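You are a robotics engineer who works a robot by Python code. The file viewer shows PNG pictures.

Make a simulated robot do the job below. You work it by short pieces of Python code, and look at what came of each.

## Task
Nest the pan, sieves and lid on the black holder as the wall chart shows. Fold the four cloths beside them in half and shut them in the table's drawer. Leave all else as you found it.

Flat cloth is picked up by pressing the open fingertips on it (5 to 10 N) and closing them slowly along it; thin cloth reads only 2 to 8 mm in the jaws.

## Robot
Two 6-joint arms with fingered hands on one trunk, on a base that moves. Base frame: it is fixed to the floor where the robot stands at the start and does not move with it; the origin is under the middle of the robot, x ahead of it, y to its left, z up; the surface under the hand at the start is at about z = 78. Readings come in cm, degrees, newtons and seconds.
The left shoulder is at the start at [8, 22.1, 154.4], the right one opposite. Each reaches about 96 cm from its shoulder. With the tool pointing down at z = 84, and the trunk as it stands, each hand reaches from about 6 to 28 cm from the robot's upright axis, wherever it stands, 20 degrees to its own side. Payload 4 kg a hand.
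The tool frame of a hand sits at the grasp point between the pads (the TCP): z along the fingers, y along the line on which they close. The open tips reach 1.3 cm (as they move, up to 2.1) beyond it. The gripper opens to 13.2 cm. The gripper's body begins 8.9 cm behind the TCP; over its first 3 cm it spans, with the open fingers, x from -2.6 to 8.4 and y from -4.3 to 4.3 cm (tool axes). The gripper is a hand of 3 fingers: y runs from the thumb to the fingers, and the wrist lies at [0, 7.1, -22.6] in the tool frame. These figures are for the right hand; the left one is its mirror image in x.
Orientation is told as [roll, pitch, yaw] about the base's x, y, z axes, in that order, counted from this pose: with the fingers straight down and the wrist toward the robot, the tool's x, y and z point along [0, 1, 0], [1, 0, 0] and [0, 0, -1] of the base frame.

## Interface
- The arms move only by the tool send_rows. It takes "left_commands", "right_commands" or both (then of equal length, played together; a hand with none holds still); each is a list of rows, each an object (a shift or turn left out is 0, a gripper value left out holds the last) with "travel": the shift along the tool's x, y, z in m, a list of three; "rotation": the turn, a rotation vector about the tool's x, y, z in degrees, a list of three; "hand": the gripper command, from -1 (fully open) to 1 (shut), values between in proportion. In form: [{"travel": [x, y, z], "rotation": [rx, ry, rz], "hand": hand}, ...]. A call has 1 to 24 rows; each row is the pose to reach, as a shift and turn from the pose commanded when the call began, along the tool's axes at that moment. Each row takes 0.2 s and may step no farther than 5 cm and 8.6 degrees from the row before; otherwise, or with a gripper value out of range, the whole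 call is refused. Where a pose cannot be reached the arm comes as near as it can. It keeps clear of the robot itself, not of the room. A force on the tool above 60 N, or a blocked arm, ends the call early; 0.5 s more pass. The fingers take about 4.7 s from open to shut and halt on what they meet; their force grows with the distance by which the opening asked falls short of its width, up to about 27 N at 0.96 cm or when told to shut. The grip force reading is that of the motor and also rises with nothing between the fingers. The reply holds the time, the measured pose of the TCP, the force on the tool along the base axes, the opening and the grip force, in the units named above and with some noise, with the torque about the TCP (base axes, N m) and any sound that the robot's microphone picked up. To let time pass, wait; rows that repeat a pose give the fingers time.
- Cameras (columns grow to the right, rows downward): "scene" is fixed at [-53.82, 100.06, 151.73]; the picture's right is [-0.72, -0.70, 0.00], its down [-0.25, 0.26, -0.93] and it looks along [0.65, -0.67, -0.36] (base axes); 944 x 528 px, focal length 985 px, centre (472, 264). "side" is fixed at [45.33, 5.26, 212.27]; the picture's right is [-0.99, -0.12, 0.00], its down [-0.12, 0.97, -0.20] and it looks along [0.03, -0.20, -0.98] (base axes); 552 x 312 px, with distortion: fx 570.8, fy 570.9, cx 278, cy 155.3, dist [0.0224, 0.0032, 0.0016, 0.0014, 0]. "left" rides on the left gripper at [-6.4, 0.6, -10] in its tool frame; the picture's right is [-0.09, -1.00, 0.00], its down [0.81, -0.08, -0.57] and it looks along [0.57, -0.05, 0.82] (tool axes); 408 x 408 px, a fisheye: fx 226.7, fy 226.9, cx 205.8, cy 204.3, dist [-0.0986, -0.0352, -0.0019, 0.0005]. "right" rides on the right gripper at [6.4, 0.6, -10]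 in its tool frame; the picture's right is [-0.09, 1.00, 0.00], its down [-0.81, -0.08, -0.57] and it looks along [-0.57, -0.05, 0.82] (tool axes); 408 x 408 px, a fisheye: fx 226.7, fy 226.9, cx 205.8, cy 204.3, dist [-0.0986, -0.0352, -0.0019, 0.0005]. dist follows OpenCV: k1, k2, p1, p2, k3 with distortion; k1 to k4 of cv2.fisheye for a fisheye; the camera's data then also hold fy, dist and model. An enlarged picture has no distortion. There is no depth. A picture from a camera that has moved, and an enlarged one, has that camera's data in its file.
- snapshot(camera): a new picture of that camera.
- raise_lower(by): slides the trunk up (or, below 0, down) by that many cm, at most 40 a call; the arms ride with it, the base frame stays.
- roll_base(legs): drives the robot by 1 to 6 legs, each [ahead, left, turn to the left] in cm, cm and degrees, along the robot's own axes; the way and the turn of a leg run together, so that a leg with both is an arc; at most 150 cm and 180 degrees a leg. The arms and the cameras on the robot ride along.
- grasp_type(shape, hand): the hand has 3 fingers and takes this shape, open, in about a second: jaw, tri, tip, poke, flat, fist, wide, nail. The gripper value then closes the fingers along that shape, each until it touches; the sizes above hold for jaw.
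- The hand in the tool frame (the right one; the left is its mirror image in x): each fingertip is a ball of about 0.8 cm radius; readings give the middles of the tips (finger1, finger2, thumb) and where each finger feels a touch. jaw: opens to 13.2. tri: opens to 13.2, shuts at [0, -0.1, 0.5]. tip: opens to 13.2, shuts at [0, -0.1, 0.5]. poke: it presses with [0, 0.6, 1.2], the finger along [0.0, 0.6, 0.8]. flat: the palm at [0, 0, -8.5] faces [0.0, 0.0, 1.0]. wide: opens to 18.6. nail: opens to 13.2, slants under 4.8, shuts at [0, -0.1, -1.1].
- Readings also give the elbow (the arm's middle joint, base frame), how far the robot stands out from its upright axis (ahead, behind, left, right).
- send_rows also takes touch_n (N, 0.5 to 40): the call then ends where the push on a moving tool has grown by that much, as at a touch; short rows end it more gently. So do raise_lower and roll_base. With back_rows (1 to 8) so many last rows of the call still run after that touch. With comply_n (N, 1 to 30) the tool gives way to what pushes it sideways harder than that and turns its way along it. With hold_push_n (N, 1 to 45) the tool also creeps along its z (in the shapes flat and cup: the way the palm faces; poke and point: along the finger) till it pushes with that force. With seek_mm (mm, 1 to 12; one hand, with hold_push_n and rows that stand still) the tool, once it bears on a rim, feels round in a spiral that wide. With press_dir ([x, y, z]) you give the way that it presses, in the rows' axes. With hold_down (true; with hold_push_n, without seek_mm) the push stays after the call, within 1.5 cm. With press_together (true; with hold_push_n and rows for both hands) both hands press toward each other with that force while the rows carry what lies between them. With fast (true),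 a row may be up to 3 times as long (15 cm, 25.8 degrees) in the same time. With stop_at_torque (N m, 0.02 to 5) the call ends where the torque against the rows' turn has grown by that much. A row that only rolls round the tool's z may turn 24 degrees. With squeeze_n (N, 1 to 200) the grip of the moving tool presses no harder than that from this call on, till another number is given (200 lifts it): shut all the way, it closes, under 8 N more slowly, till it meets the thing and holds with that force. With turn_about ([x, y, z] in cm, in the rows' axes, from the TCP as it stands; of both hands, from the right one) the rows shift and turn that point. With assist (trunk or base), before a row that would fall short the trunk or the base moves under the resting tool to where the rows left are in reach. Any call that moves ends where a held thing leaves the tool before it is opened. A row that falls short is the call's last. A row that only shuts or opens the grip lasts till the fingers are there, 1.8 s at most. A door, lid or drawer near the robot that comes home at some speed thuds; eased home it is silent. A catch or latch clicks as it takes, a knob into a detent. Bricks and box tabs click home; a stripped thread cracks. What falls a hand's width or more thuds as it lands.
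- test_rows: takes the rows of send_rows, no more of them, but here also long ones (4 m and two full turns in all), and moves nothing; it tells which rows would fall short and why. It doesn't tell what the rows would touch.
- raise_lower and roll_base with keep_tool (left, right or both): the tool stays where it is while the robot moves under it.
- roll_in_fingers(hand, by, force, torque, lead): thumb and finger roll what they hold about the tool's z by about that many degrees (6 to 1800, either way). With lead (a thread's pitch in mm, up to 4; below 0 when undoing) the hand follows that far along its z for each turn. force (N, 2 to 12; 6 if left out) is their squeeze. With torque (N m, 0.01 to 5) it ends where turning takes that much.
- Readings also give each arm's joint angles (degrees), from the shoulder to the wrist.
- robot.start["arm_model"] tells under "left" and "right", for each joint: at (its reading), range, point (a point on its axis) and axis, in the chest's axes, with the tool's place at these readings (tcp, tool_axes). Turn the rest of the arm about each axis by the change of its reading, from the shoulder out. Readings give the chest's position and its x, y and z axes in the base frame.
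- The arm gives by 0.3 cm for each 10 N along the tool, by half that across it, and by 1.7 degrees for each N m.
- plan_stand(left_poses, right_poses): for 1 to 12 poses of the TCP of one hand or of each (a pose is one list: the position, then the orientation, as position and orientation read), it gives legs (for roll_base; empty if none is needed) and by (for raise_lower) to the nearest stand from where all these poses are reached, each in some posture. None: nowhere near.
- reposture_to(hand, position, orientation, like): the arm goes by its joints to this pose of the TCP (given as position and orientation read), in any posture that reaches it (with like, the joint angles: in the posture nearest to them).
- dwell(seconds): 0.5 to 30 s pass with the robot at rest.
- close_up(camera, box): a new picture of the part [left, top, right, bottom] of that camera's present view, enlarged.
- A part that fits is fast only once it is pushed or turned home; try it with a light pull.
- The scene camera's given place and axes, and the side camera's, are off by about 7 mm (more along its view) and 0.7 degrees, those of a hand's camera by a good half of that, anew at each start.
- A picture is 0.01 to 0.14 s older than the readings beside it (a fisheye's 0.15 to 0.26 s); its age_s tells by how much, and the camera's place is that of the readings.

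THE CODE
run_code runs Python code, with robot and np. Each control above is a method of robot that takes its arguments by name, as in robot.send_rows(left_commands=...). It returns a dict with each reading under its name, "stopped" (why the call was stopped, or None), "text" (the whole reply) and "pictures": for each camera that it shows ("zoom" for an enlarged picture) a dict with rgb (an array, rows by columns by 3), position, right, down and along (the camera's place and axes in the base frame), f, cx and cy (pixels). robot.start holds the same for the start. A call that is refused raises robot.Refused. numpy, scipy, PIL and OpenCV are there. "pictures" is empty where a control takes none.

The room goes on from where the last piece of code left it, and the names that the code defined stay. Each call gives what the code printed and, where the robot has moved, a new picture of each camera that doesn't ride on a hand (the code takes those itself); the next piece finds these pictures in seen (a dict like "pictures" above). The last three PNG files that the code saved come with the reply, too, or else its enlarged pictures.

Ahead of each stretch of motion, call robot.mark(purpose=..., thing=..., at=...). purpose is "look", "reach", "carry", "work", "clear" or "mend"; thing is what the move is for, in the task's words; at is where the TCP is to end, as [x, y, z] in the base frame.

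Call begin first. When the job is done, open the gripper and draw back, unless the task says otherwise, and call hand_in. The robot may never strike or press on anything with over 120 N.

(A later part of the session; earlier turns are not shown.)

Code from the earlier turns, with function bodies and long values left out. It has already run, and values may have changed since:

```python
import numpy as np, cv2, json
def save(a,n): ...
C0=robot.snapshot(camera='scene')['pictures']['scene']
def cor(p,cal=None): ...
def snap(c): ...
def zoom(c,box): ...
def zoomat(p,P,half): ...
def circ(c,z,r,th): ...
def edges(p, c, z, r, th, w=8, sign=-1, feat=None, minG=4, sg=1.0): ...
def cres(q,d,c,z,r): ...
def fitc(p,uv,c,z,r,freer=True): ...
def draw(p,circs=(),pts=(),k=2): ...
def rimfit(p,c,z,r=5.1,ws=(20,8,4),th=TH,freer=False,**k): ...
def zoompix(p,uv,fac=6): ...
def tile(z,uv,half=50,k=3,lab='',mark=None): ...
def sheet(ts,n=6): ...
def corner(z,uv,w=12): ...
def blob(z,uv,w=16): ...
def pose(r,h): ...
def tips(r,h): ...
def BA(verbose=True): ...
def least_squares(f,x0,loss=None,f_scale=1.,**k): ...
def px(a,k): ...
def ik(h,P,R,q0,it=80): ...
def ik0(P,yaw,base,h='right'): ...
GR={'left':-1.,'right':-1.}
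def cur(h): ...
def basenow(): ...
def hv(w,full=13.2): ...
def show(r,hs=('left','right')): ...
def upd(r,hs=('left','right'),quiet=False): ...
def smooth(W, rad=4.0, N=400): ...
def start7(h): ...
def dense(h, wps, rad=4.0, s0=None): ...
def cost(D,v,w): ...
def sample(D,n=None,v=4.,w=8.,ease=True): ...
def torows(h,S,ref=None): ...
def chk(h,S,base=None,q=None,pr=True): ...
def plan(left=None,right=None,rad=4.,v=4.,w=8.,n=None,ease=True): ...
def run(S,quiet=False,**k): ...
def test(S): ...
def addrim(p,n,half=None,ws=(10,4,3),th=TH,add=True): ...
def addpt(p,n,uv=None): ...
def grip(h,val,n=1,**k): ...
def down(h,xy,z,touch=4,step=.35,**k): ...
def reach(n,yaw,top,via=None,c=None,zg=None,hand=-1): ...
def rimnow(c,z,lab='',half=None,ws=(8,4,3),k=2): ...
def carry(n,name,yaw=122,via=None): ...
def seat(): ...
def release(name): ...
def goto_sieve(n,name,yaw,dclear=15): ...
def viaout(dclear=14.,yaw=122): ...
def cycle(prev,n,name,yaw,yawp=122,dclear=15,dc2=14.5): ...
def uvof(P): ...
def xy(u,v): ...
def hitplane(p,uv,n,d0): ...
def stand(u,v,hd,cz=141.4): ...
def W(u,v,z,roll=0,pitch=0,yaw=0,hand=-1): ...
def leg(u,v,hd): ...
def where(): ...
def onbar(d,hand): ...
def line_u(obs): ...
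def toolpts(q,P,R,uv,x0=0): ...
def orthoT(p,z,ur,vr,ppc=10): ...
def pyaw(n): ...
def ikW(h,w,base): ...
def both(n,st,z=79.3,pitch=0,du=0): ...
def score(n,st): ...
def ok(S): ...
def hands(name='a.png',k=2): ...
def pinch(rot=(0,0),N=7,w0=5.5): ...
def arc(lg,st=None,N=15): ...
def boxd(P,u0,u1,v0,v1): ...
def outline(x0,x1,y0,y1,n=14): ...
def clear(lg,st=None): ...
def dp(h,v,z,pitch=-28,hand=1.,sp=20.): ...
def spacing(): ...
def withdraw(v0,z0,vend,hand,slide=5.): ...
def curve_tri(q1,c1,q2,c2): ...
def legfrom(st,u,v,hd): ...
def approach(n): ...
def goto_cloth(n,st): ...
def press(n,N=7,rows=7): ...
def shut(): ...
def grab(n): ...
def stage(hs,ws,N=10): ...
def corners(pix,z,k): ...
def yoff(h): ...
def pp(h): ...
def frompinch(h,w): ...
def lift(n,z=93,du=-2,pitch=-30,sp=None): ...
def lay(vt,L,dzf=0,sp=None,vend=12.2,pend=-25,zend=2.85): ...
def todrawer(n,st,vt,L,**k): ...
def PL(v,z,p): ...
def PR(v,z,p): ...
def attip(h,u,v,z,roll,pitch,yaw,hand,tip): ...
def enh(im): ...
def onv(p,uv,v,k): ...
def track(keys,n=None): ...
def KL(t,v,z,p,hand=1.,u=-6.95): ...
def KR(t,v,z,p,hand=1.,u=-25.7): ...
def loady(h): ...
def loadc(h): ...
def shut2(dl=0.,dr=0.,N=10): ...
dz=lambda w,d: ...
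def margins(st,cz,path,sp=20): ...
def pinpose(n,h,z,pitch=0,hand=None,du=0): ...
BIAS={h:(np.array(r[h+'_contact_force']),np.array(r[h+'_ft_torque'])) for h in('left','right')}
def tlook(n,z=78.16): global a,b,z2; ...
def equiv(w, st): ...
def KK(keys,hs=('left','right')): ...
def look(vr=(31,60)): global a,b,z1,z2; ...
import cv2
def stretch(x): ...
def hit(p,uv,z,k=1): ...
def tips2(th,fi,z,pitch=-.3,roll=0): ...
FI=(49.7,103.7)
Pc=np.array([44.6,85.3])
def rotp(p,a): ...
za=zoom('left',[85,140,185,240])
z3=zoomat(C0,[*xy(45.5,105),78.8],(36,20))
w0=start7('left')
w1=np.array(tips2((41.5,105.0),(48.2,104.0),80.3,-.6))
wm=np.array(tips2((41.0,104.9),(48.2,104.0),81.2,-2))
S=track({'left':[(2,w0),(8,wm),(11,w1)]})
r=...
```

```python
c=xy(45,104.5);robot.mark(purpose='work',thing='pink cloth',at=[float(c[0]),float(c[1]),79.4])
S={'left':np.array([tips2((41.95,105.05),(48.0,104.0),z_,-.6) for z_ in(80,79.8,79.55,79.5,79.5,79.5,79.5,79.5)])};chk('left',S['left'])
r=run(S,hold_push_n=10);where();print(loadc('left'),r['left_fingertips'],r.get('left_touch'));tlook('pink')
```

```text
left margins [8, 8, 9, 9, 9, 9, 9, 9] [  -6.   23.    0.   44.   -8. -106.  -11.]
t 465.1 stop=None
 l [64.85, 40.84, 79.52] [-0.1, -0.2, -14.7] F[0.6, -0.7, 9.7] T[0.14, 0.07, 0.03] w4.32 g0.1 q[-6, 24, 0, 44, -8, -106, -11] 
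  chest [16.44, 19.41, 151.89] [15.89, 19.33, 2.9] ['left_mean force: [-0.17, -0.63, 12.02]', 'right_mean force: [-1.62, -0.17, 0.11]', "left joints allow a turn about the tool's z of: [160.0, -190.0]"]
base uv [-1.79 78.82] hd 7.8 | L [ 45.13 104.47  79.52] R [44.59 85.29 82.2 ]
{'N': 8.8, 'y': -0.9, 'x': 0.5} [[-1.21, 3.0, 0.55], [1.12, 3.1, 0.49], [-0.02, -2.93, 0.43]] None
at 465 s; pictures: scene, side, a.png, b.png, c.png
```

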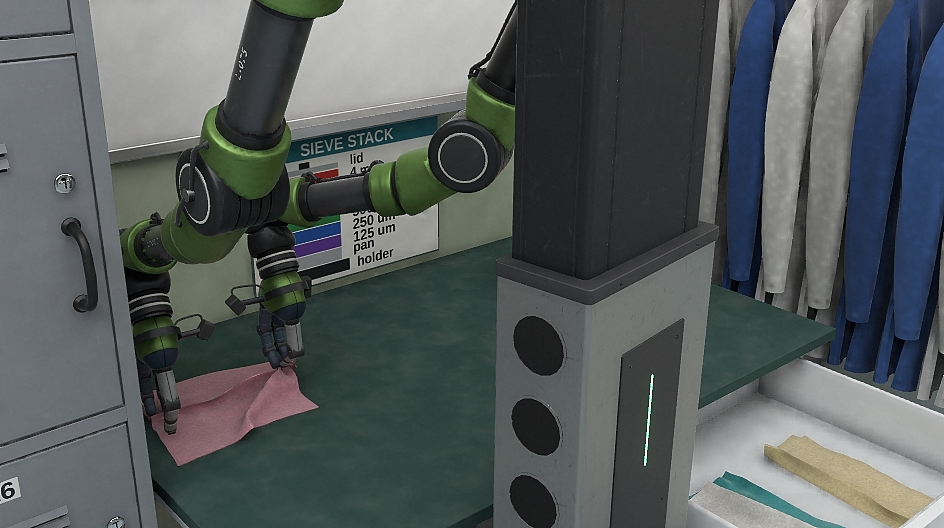

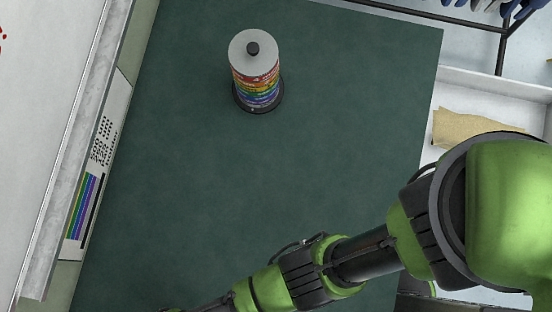

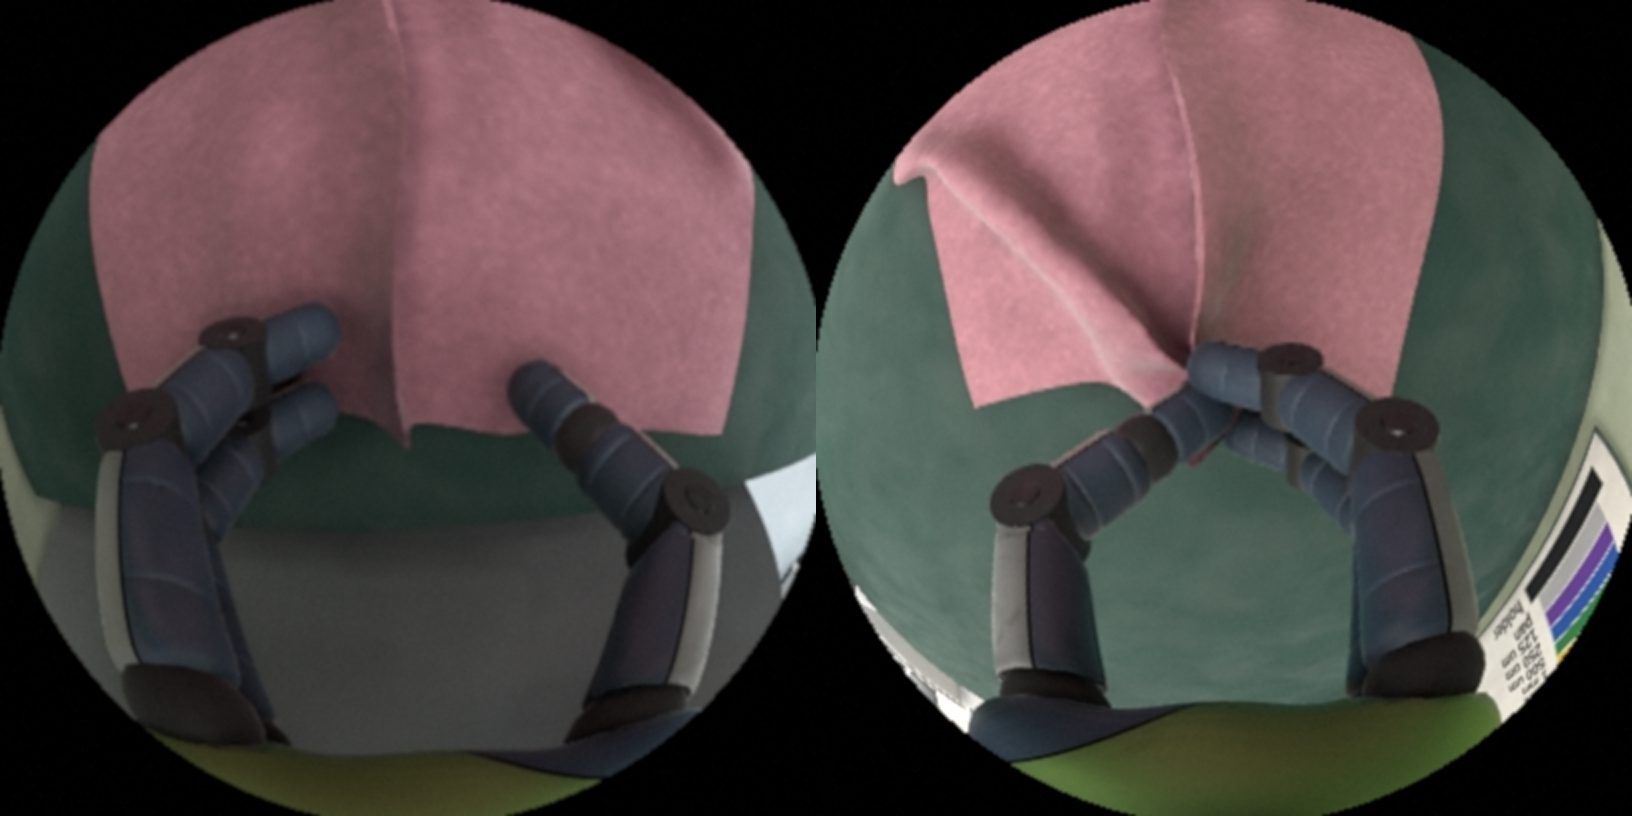

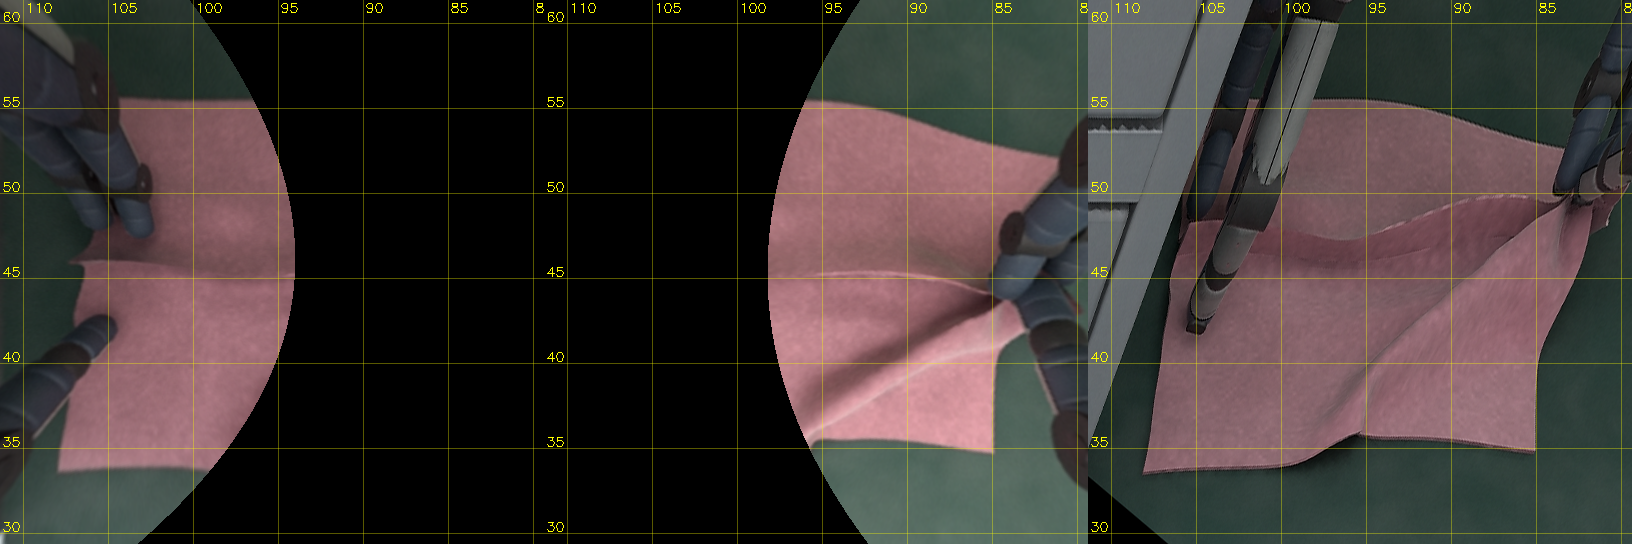

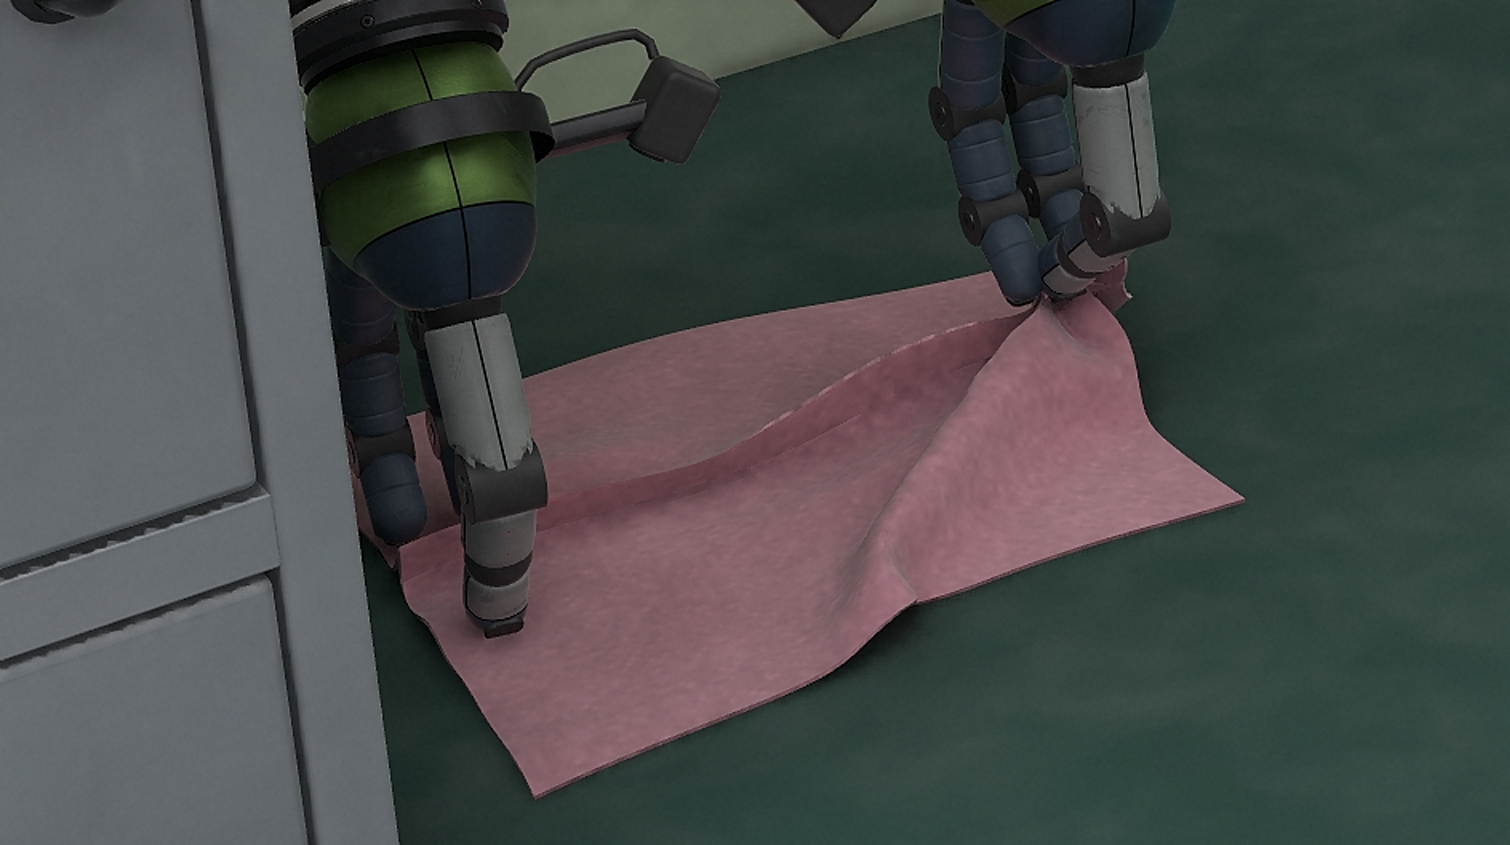

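```python
rows=[{'rotation':[0.12,0,0],'hand':GR['left']}]+[{'rotation':[0.12,0,0],'hand':1.}]*2
r=robot.send_rows(left_commands=rows,hold_push_n=10);GR['left']=1.;upd(r);where();print(r['left_fingertips'],r['right_fingertips']);tlook('pink')
za=zoom('left',[160,140,250,250]);z3=zoomat(C0,pp('left')-[0,0,.3],(36,20));save(np.hstack([cv2.resize(stretch(za['rgb']),(528,528)),stretch(z3['rgb'])]),'c.png')
```

```text
t 468.6 stop=None
 l [64.87, 40.8, 79.25] [0.0, -0.6, -14.8] F[1.3, -1.4, 12.7] T[0.06, -0.02, -0.04] w0.67 g27.0 q[-6, 24, 0, 43, -8, -105, -11]
 r [62.64, 21.76, 82.21] [0.3, -7.8, -8.1] F[-1.7, -0.4, 0.1] T[0.09, -0.28, -0.02] w0.77 g27.3 q[-27, 18, 0, 59, 20, -102, 37] 
  chest [16.4, 19.39, 151.9] [15.88, 19.33, 2.9] ['left_mean force: [1.55, -1.36, 11.49]', 'right_mean force: [-1.68, -0.19, -0.05]', "left joints allow a turn about the tool's z of: [160.0, -190.0]"]
base uv [-1.8  78.82] hd 7.8 | L [ 45.16 104.44  79.25] R [44.58 85.27 82.21]
[[-1.19, -0.42, 0.23], [1.19, 0.69, 0.13], [0.03, -0.36, -0.17]] [[1.17, 0.06, 0.17], [-1.24, 0.67, 0.3], [0.01, -0.56, -0.1]]
at 469 s; pictures: scene, side, a.png, b.png, c.png
```

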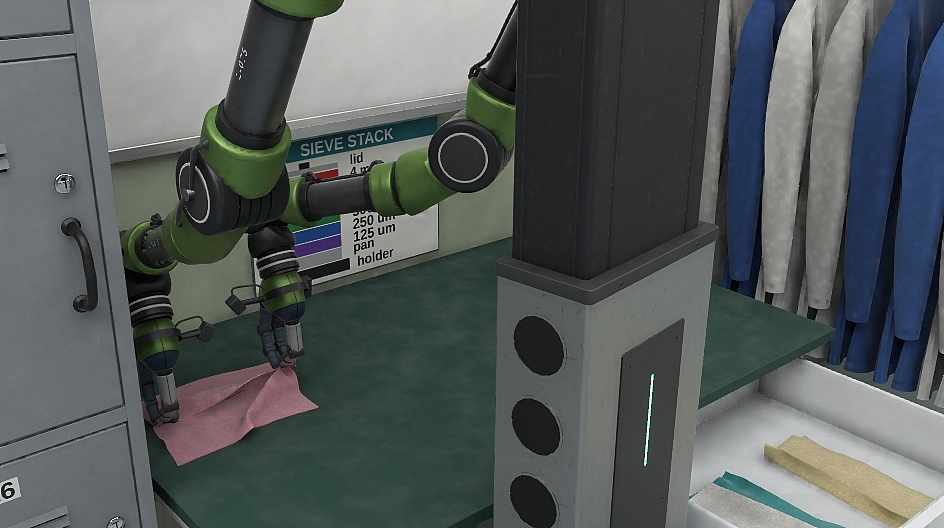

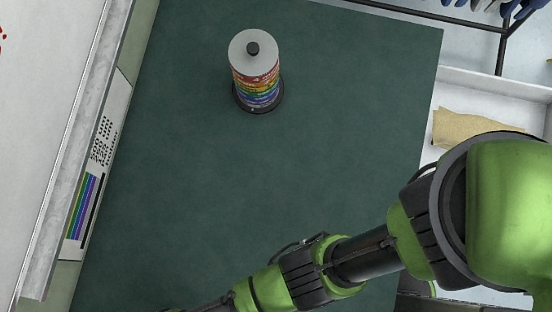

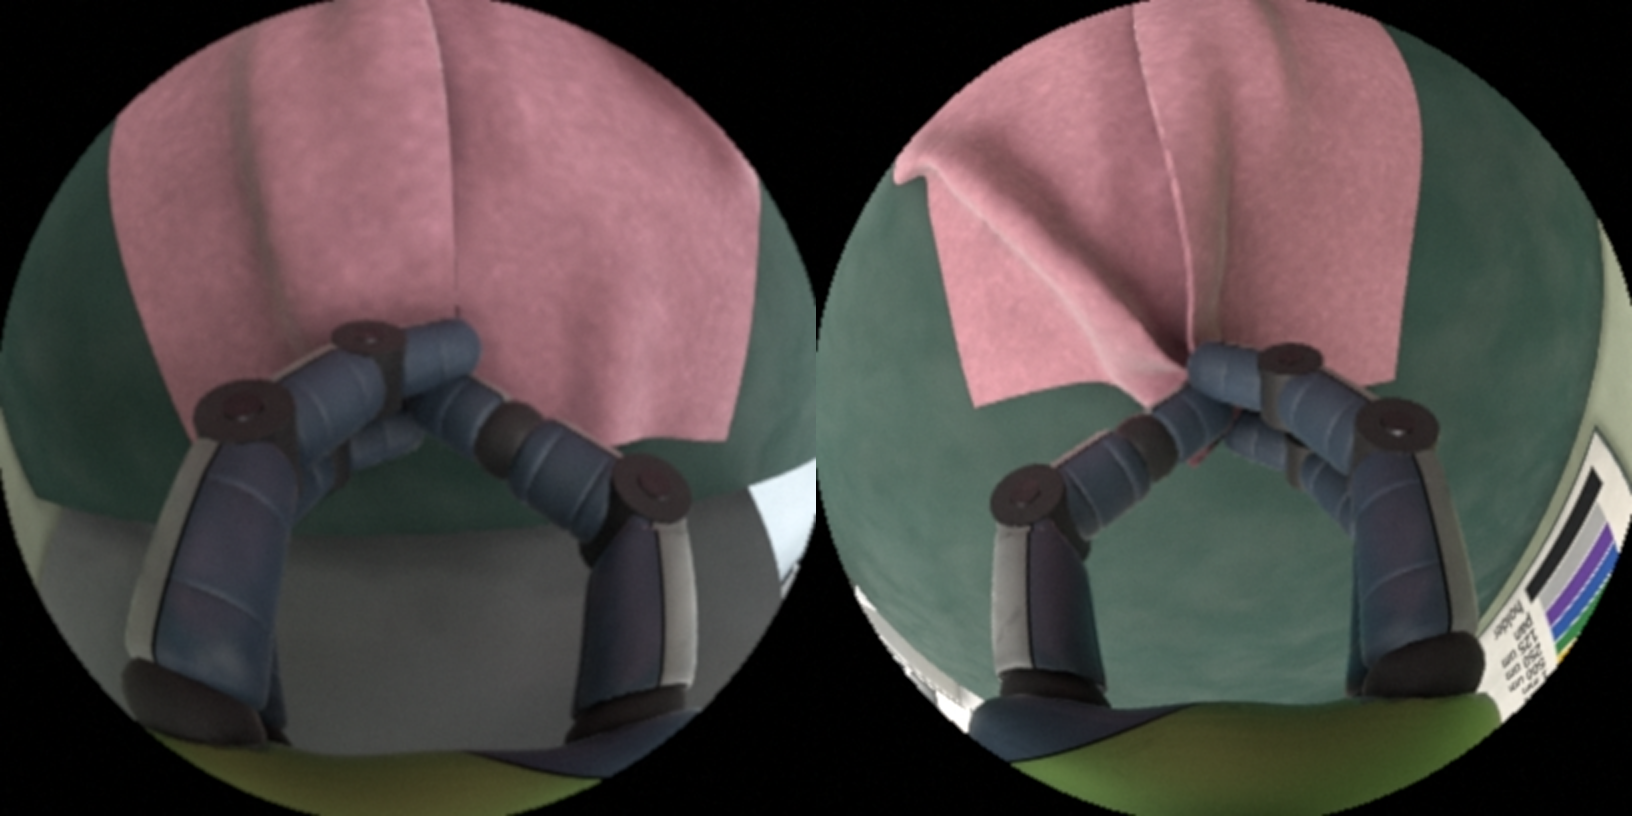

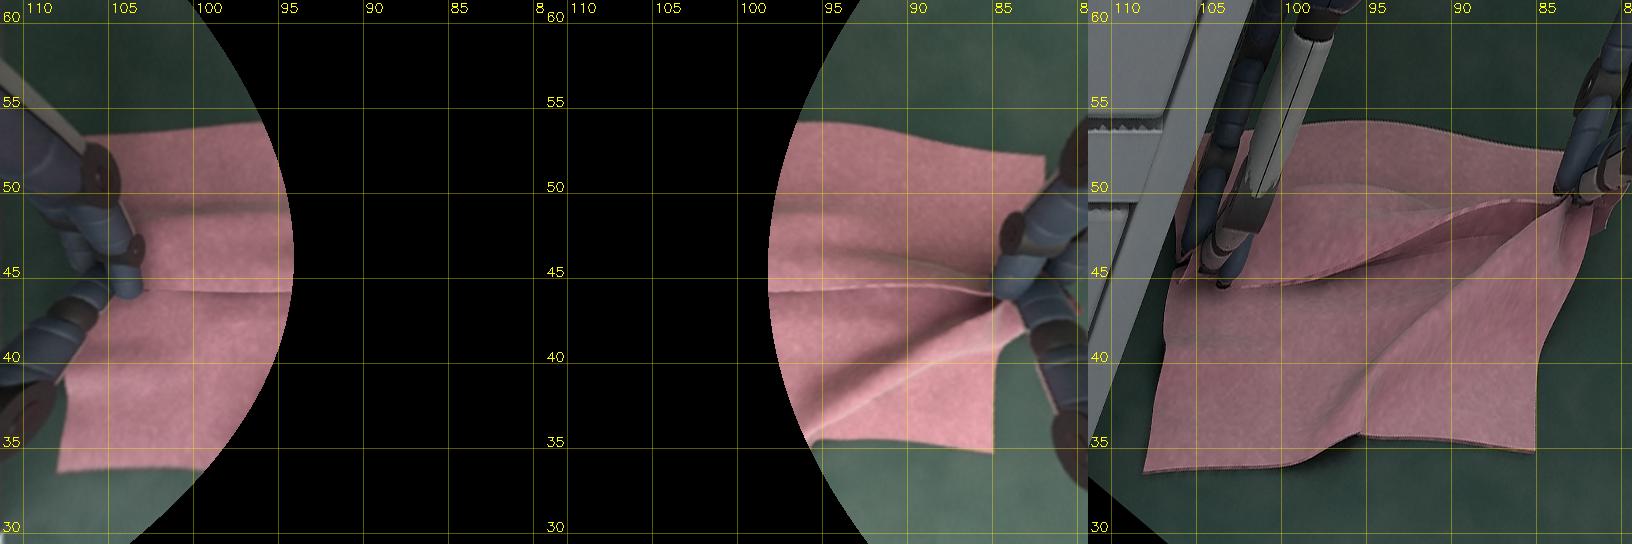

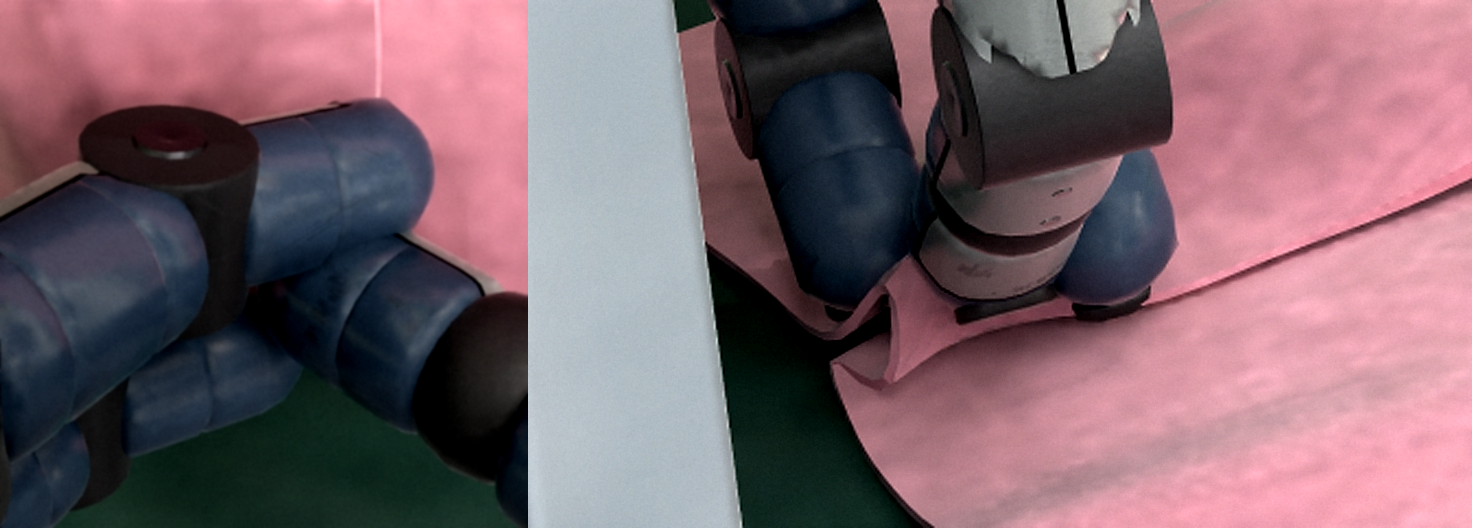

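```python
c=xy(46.3,104.5);robot.mark(purpose='mend',thing='pink cloth',at=[float(c[0]),float(c[1]),81.5])
S=track({'left':[(5,W(45.3,104.45,82.0,0,-4,-9,1.))]})
if ok(S):
    r=run(S);where();print(r['left_fingertips'],r['right_fingertips']);tlook('pink')
st=(-1.8,78.82,7.8)
for cz in(151.9,150.4,149.4):
    o=[]
    for u,z,p in((46.5,81,-3),(46.4,79.4,-.3),(48,79.3,-.3),(49.3,79.2,-.3)):
        q,e,m=ikW('left',W(u,104,z,0,p,-10),stand(*st,cz));o.append((int(q[3]),int(115+q[5])) if e<.1 else 'x')
    q,e,m=ikW('right',W(44.6,85.3,82.2,0,-8,-3),stand(*st,cz));print(cz,o,(int(q[3]),int(115+q[5])))
```

```text
left margins [9, 8, 7, 5, 5] [  -6.   18.    0.   57.   -7. -110.  -11.]
every row is in reach
t 470.4 stop=stopped in row 5 (left hand): the held thing left the tool; the commanded pose is now the measured one
 l [64.82, 40.93, 81.6] [-0.1, -3.6, -13.7] F[0.1, -0.7, -0.2] T[0.1, 0.01, -0.01] w0.13 g27.2 q[-6, 18, 0, 57, -7, -110, -11] 
  chest [16.53, 19.46, 151.89] [15.88, 19.33, 2.9] ["left joints allow a turn about the tool's z of: [160.0, -190.0]", 'stopped in row 5 (left hand): the held thing left the tool; the commanded pose is now the measured one']
base uv [-1.8  78.82] hd 7.8 | L [ 45.1  104.56  81.6 ] R [44.61 85.32 82.19]
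[[-1.16, -0.4, 0.28], [1.22, 0.15, 0.12], [0.02, -0.2, -0.14]] [[1.17, 0.06, 0.17], [-1.24, 0.67, 0.3], [0.01, -0.56, -0.1]]
151.9 [(46, 8), (33, 13), (17, 20), 'x'] (57, 13)
150.4 [(52, 4), (41, 8), (32, 12), (17, 19)] (61, 10)
149.4 [(55, 2), (45, 5), (37, 8), (28, 12)] (63, 8)
at 470 s; pictures: scene, side, a.png, b.png, c.png
```

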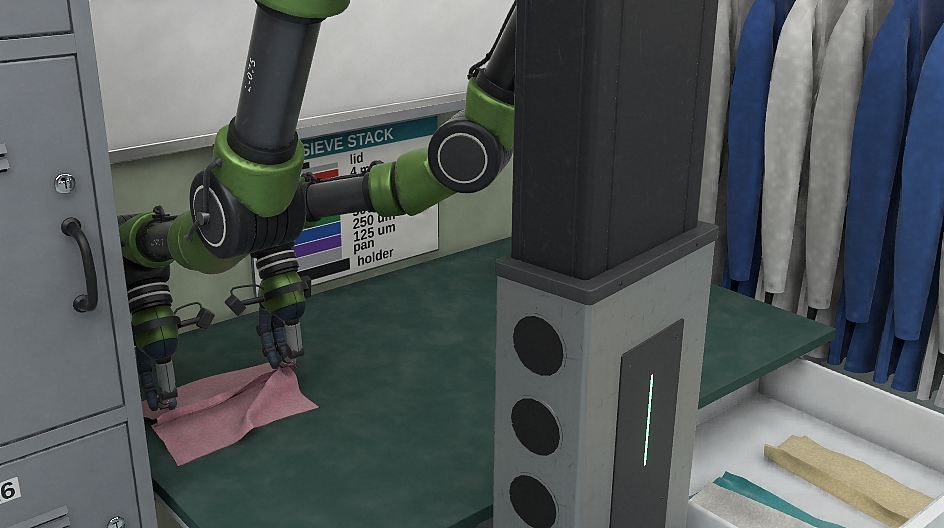

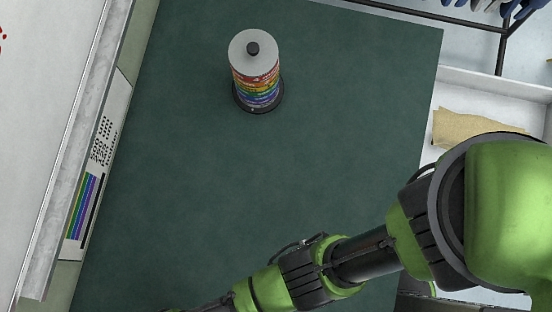

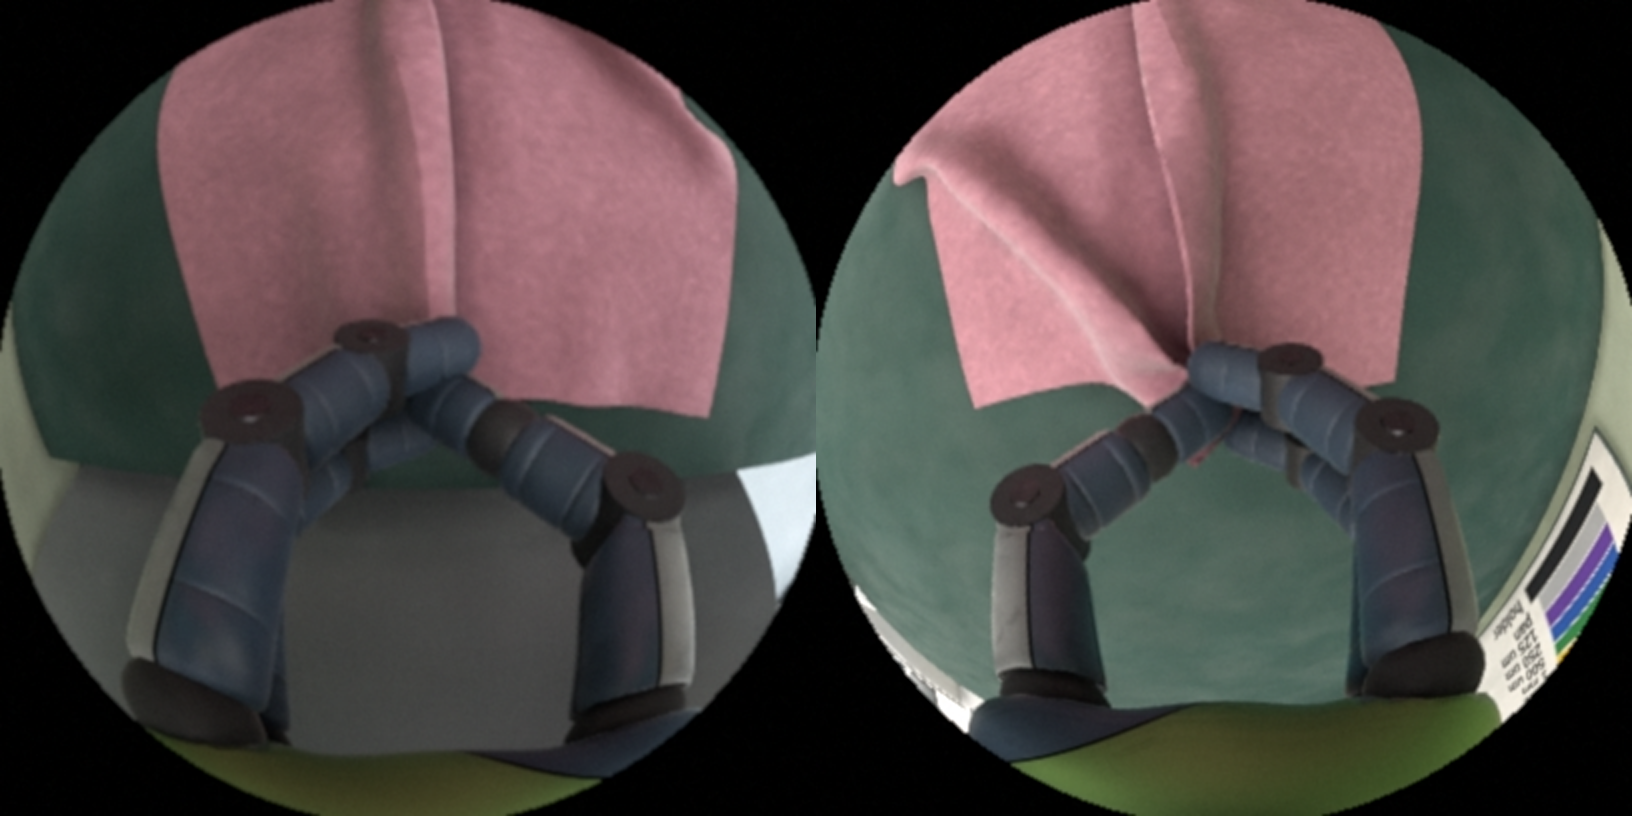

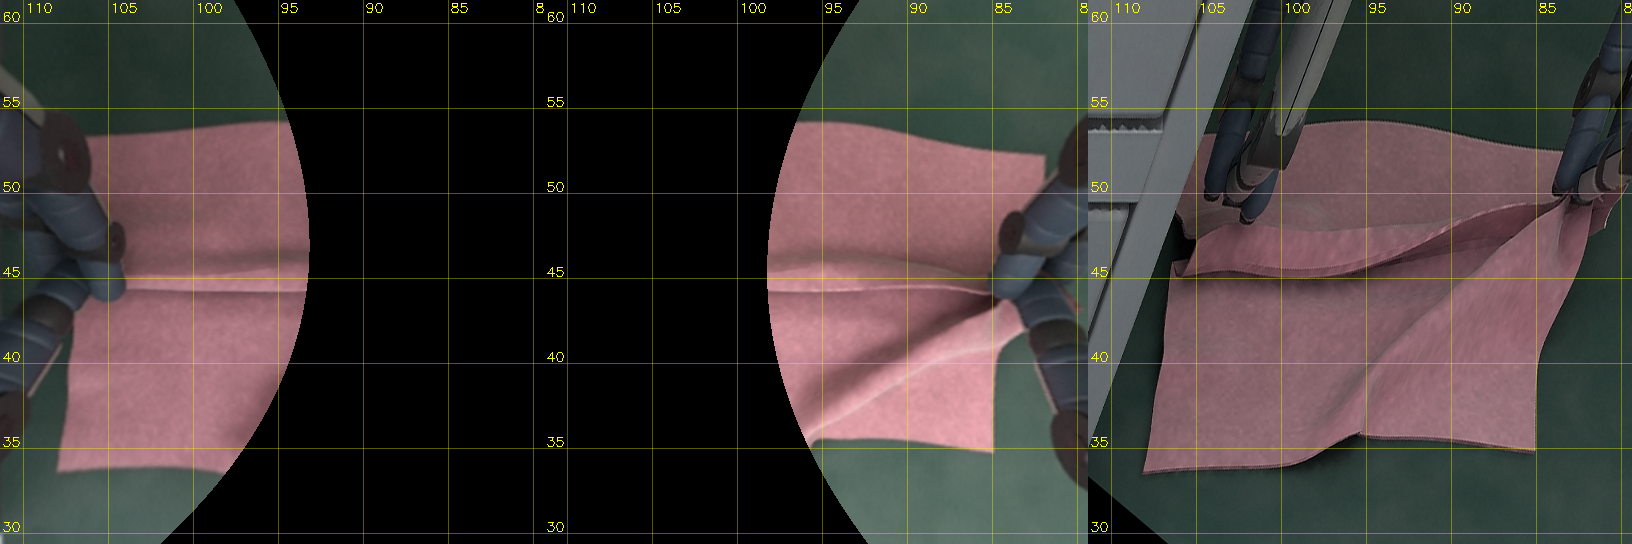

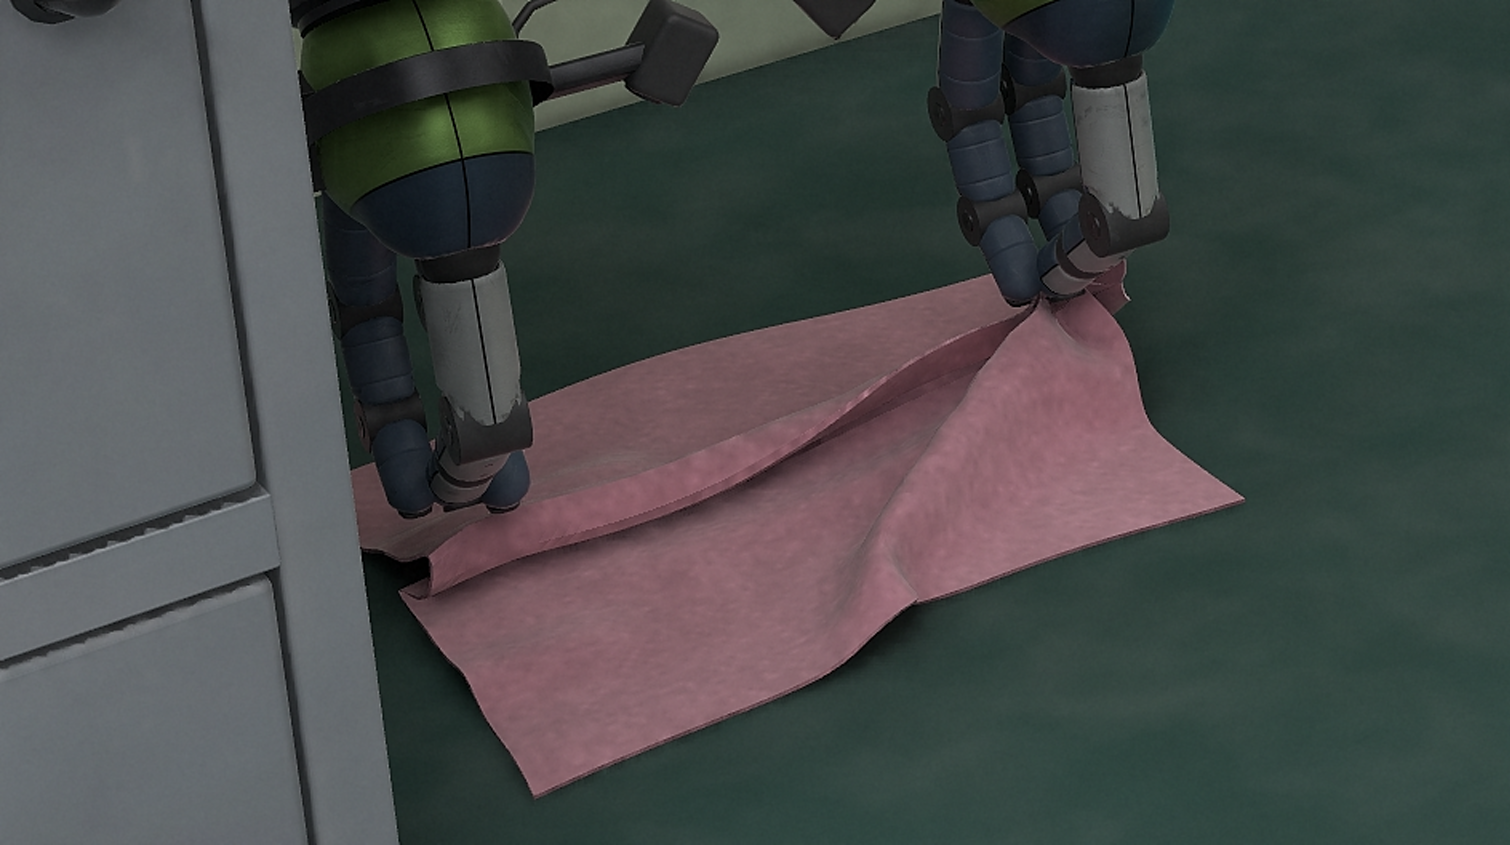

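```python
TH0,FI0=(41.6,104.9),(50.4,104.1)
w1=np.array(tips2(TH0,FI0,81.9,-.5));wm=w1.copy();wm[2]=82.3;wm[4]=-3;wm[6]=hv(3.5)
S=track({'left':[(5,wm),(10,w1),(11,w1)]})
if ok(S):
    r=run(S);where()
    r=upd(robot.raise_lower(by=-2.0,keep_tool='right'));where();print(r['left_fingertips'],r['right_fingertips']);tlook('pink')
    BIAS['left']=(np.array(r['left_contact_force']),np.array(r['left_ft_torque']))
```

```text
left margins [5, 4, 4, 4, 4, 4, 4, 4, 4, 4, 4] [  -6.   23.    0.   49.   -5. -111.   -7.]
every row is in reach
t 472.9 stop=None
 l [65.68, 40.78, 81.93] [-0.1, -0.7, -10.3] F[0.4, -0.6, 0.4] T[0.09, 0.07, -0.02] w7.07 g0.1 q[-6, 22, 0, 50, -5, -111, -8] 
  chest [16.54, 19.47, 151.89] [15.88, 19.33, 2.9] ["left joints allow a turn about the tool's z of: [160.0, -180.0]"]
base uv [-1.8  78.82] hd 7.8 | L [ 45.97 104.49  81.93] R [44.6  85.32 82.19]
t 473.9 stop=None
 l [65.7, 40.79, 79.91] [-0.1, -0.7, -10.3] F[0.4, -0.7, 0.1] T[0.11, 0.06, 0.0] w7.10 g0.0 q[-6, 22, 0, 50, -5, -111, -8]
 r [62.67, 21.81, 82.24] [0.3, -7.8, -8.1] F[-1.2, -0.1, -0.3] T[0.01, -0.19, 0.0] w0.77 g27.3 q[-27, 16, 0, 64, 20, -106, 39] 
  chest [16.54, 19.47, 149.97] [15.89, 19.33, 2.9] []
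base uv [-1.79 78.82] hd 7.8 | L [ 45.98 104.5   79.91] R [44.6  85.33 82.24]
[[-1.25, 4.26, 0.61], [1.21, 4.29, 0.64], [0.02, -4.35, 0.49]] [[1.17, 0.06, 0.17], [-1.24, 0.67, 0.3], [0.01, -0.56, -0.1]]
at 474 s; pictures: scene, side, a.png, b.png, c.png
```

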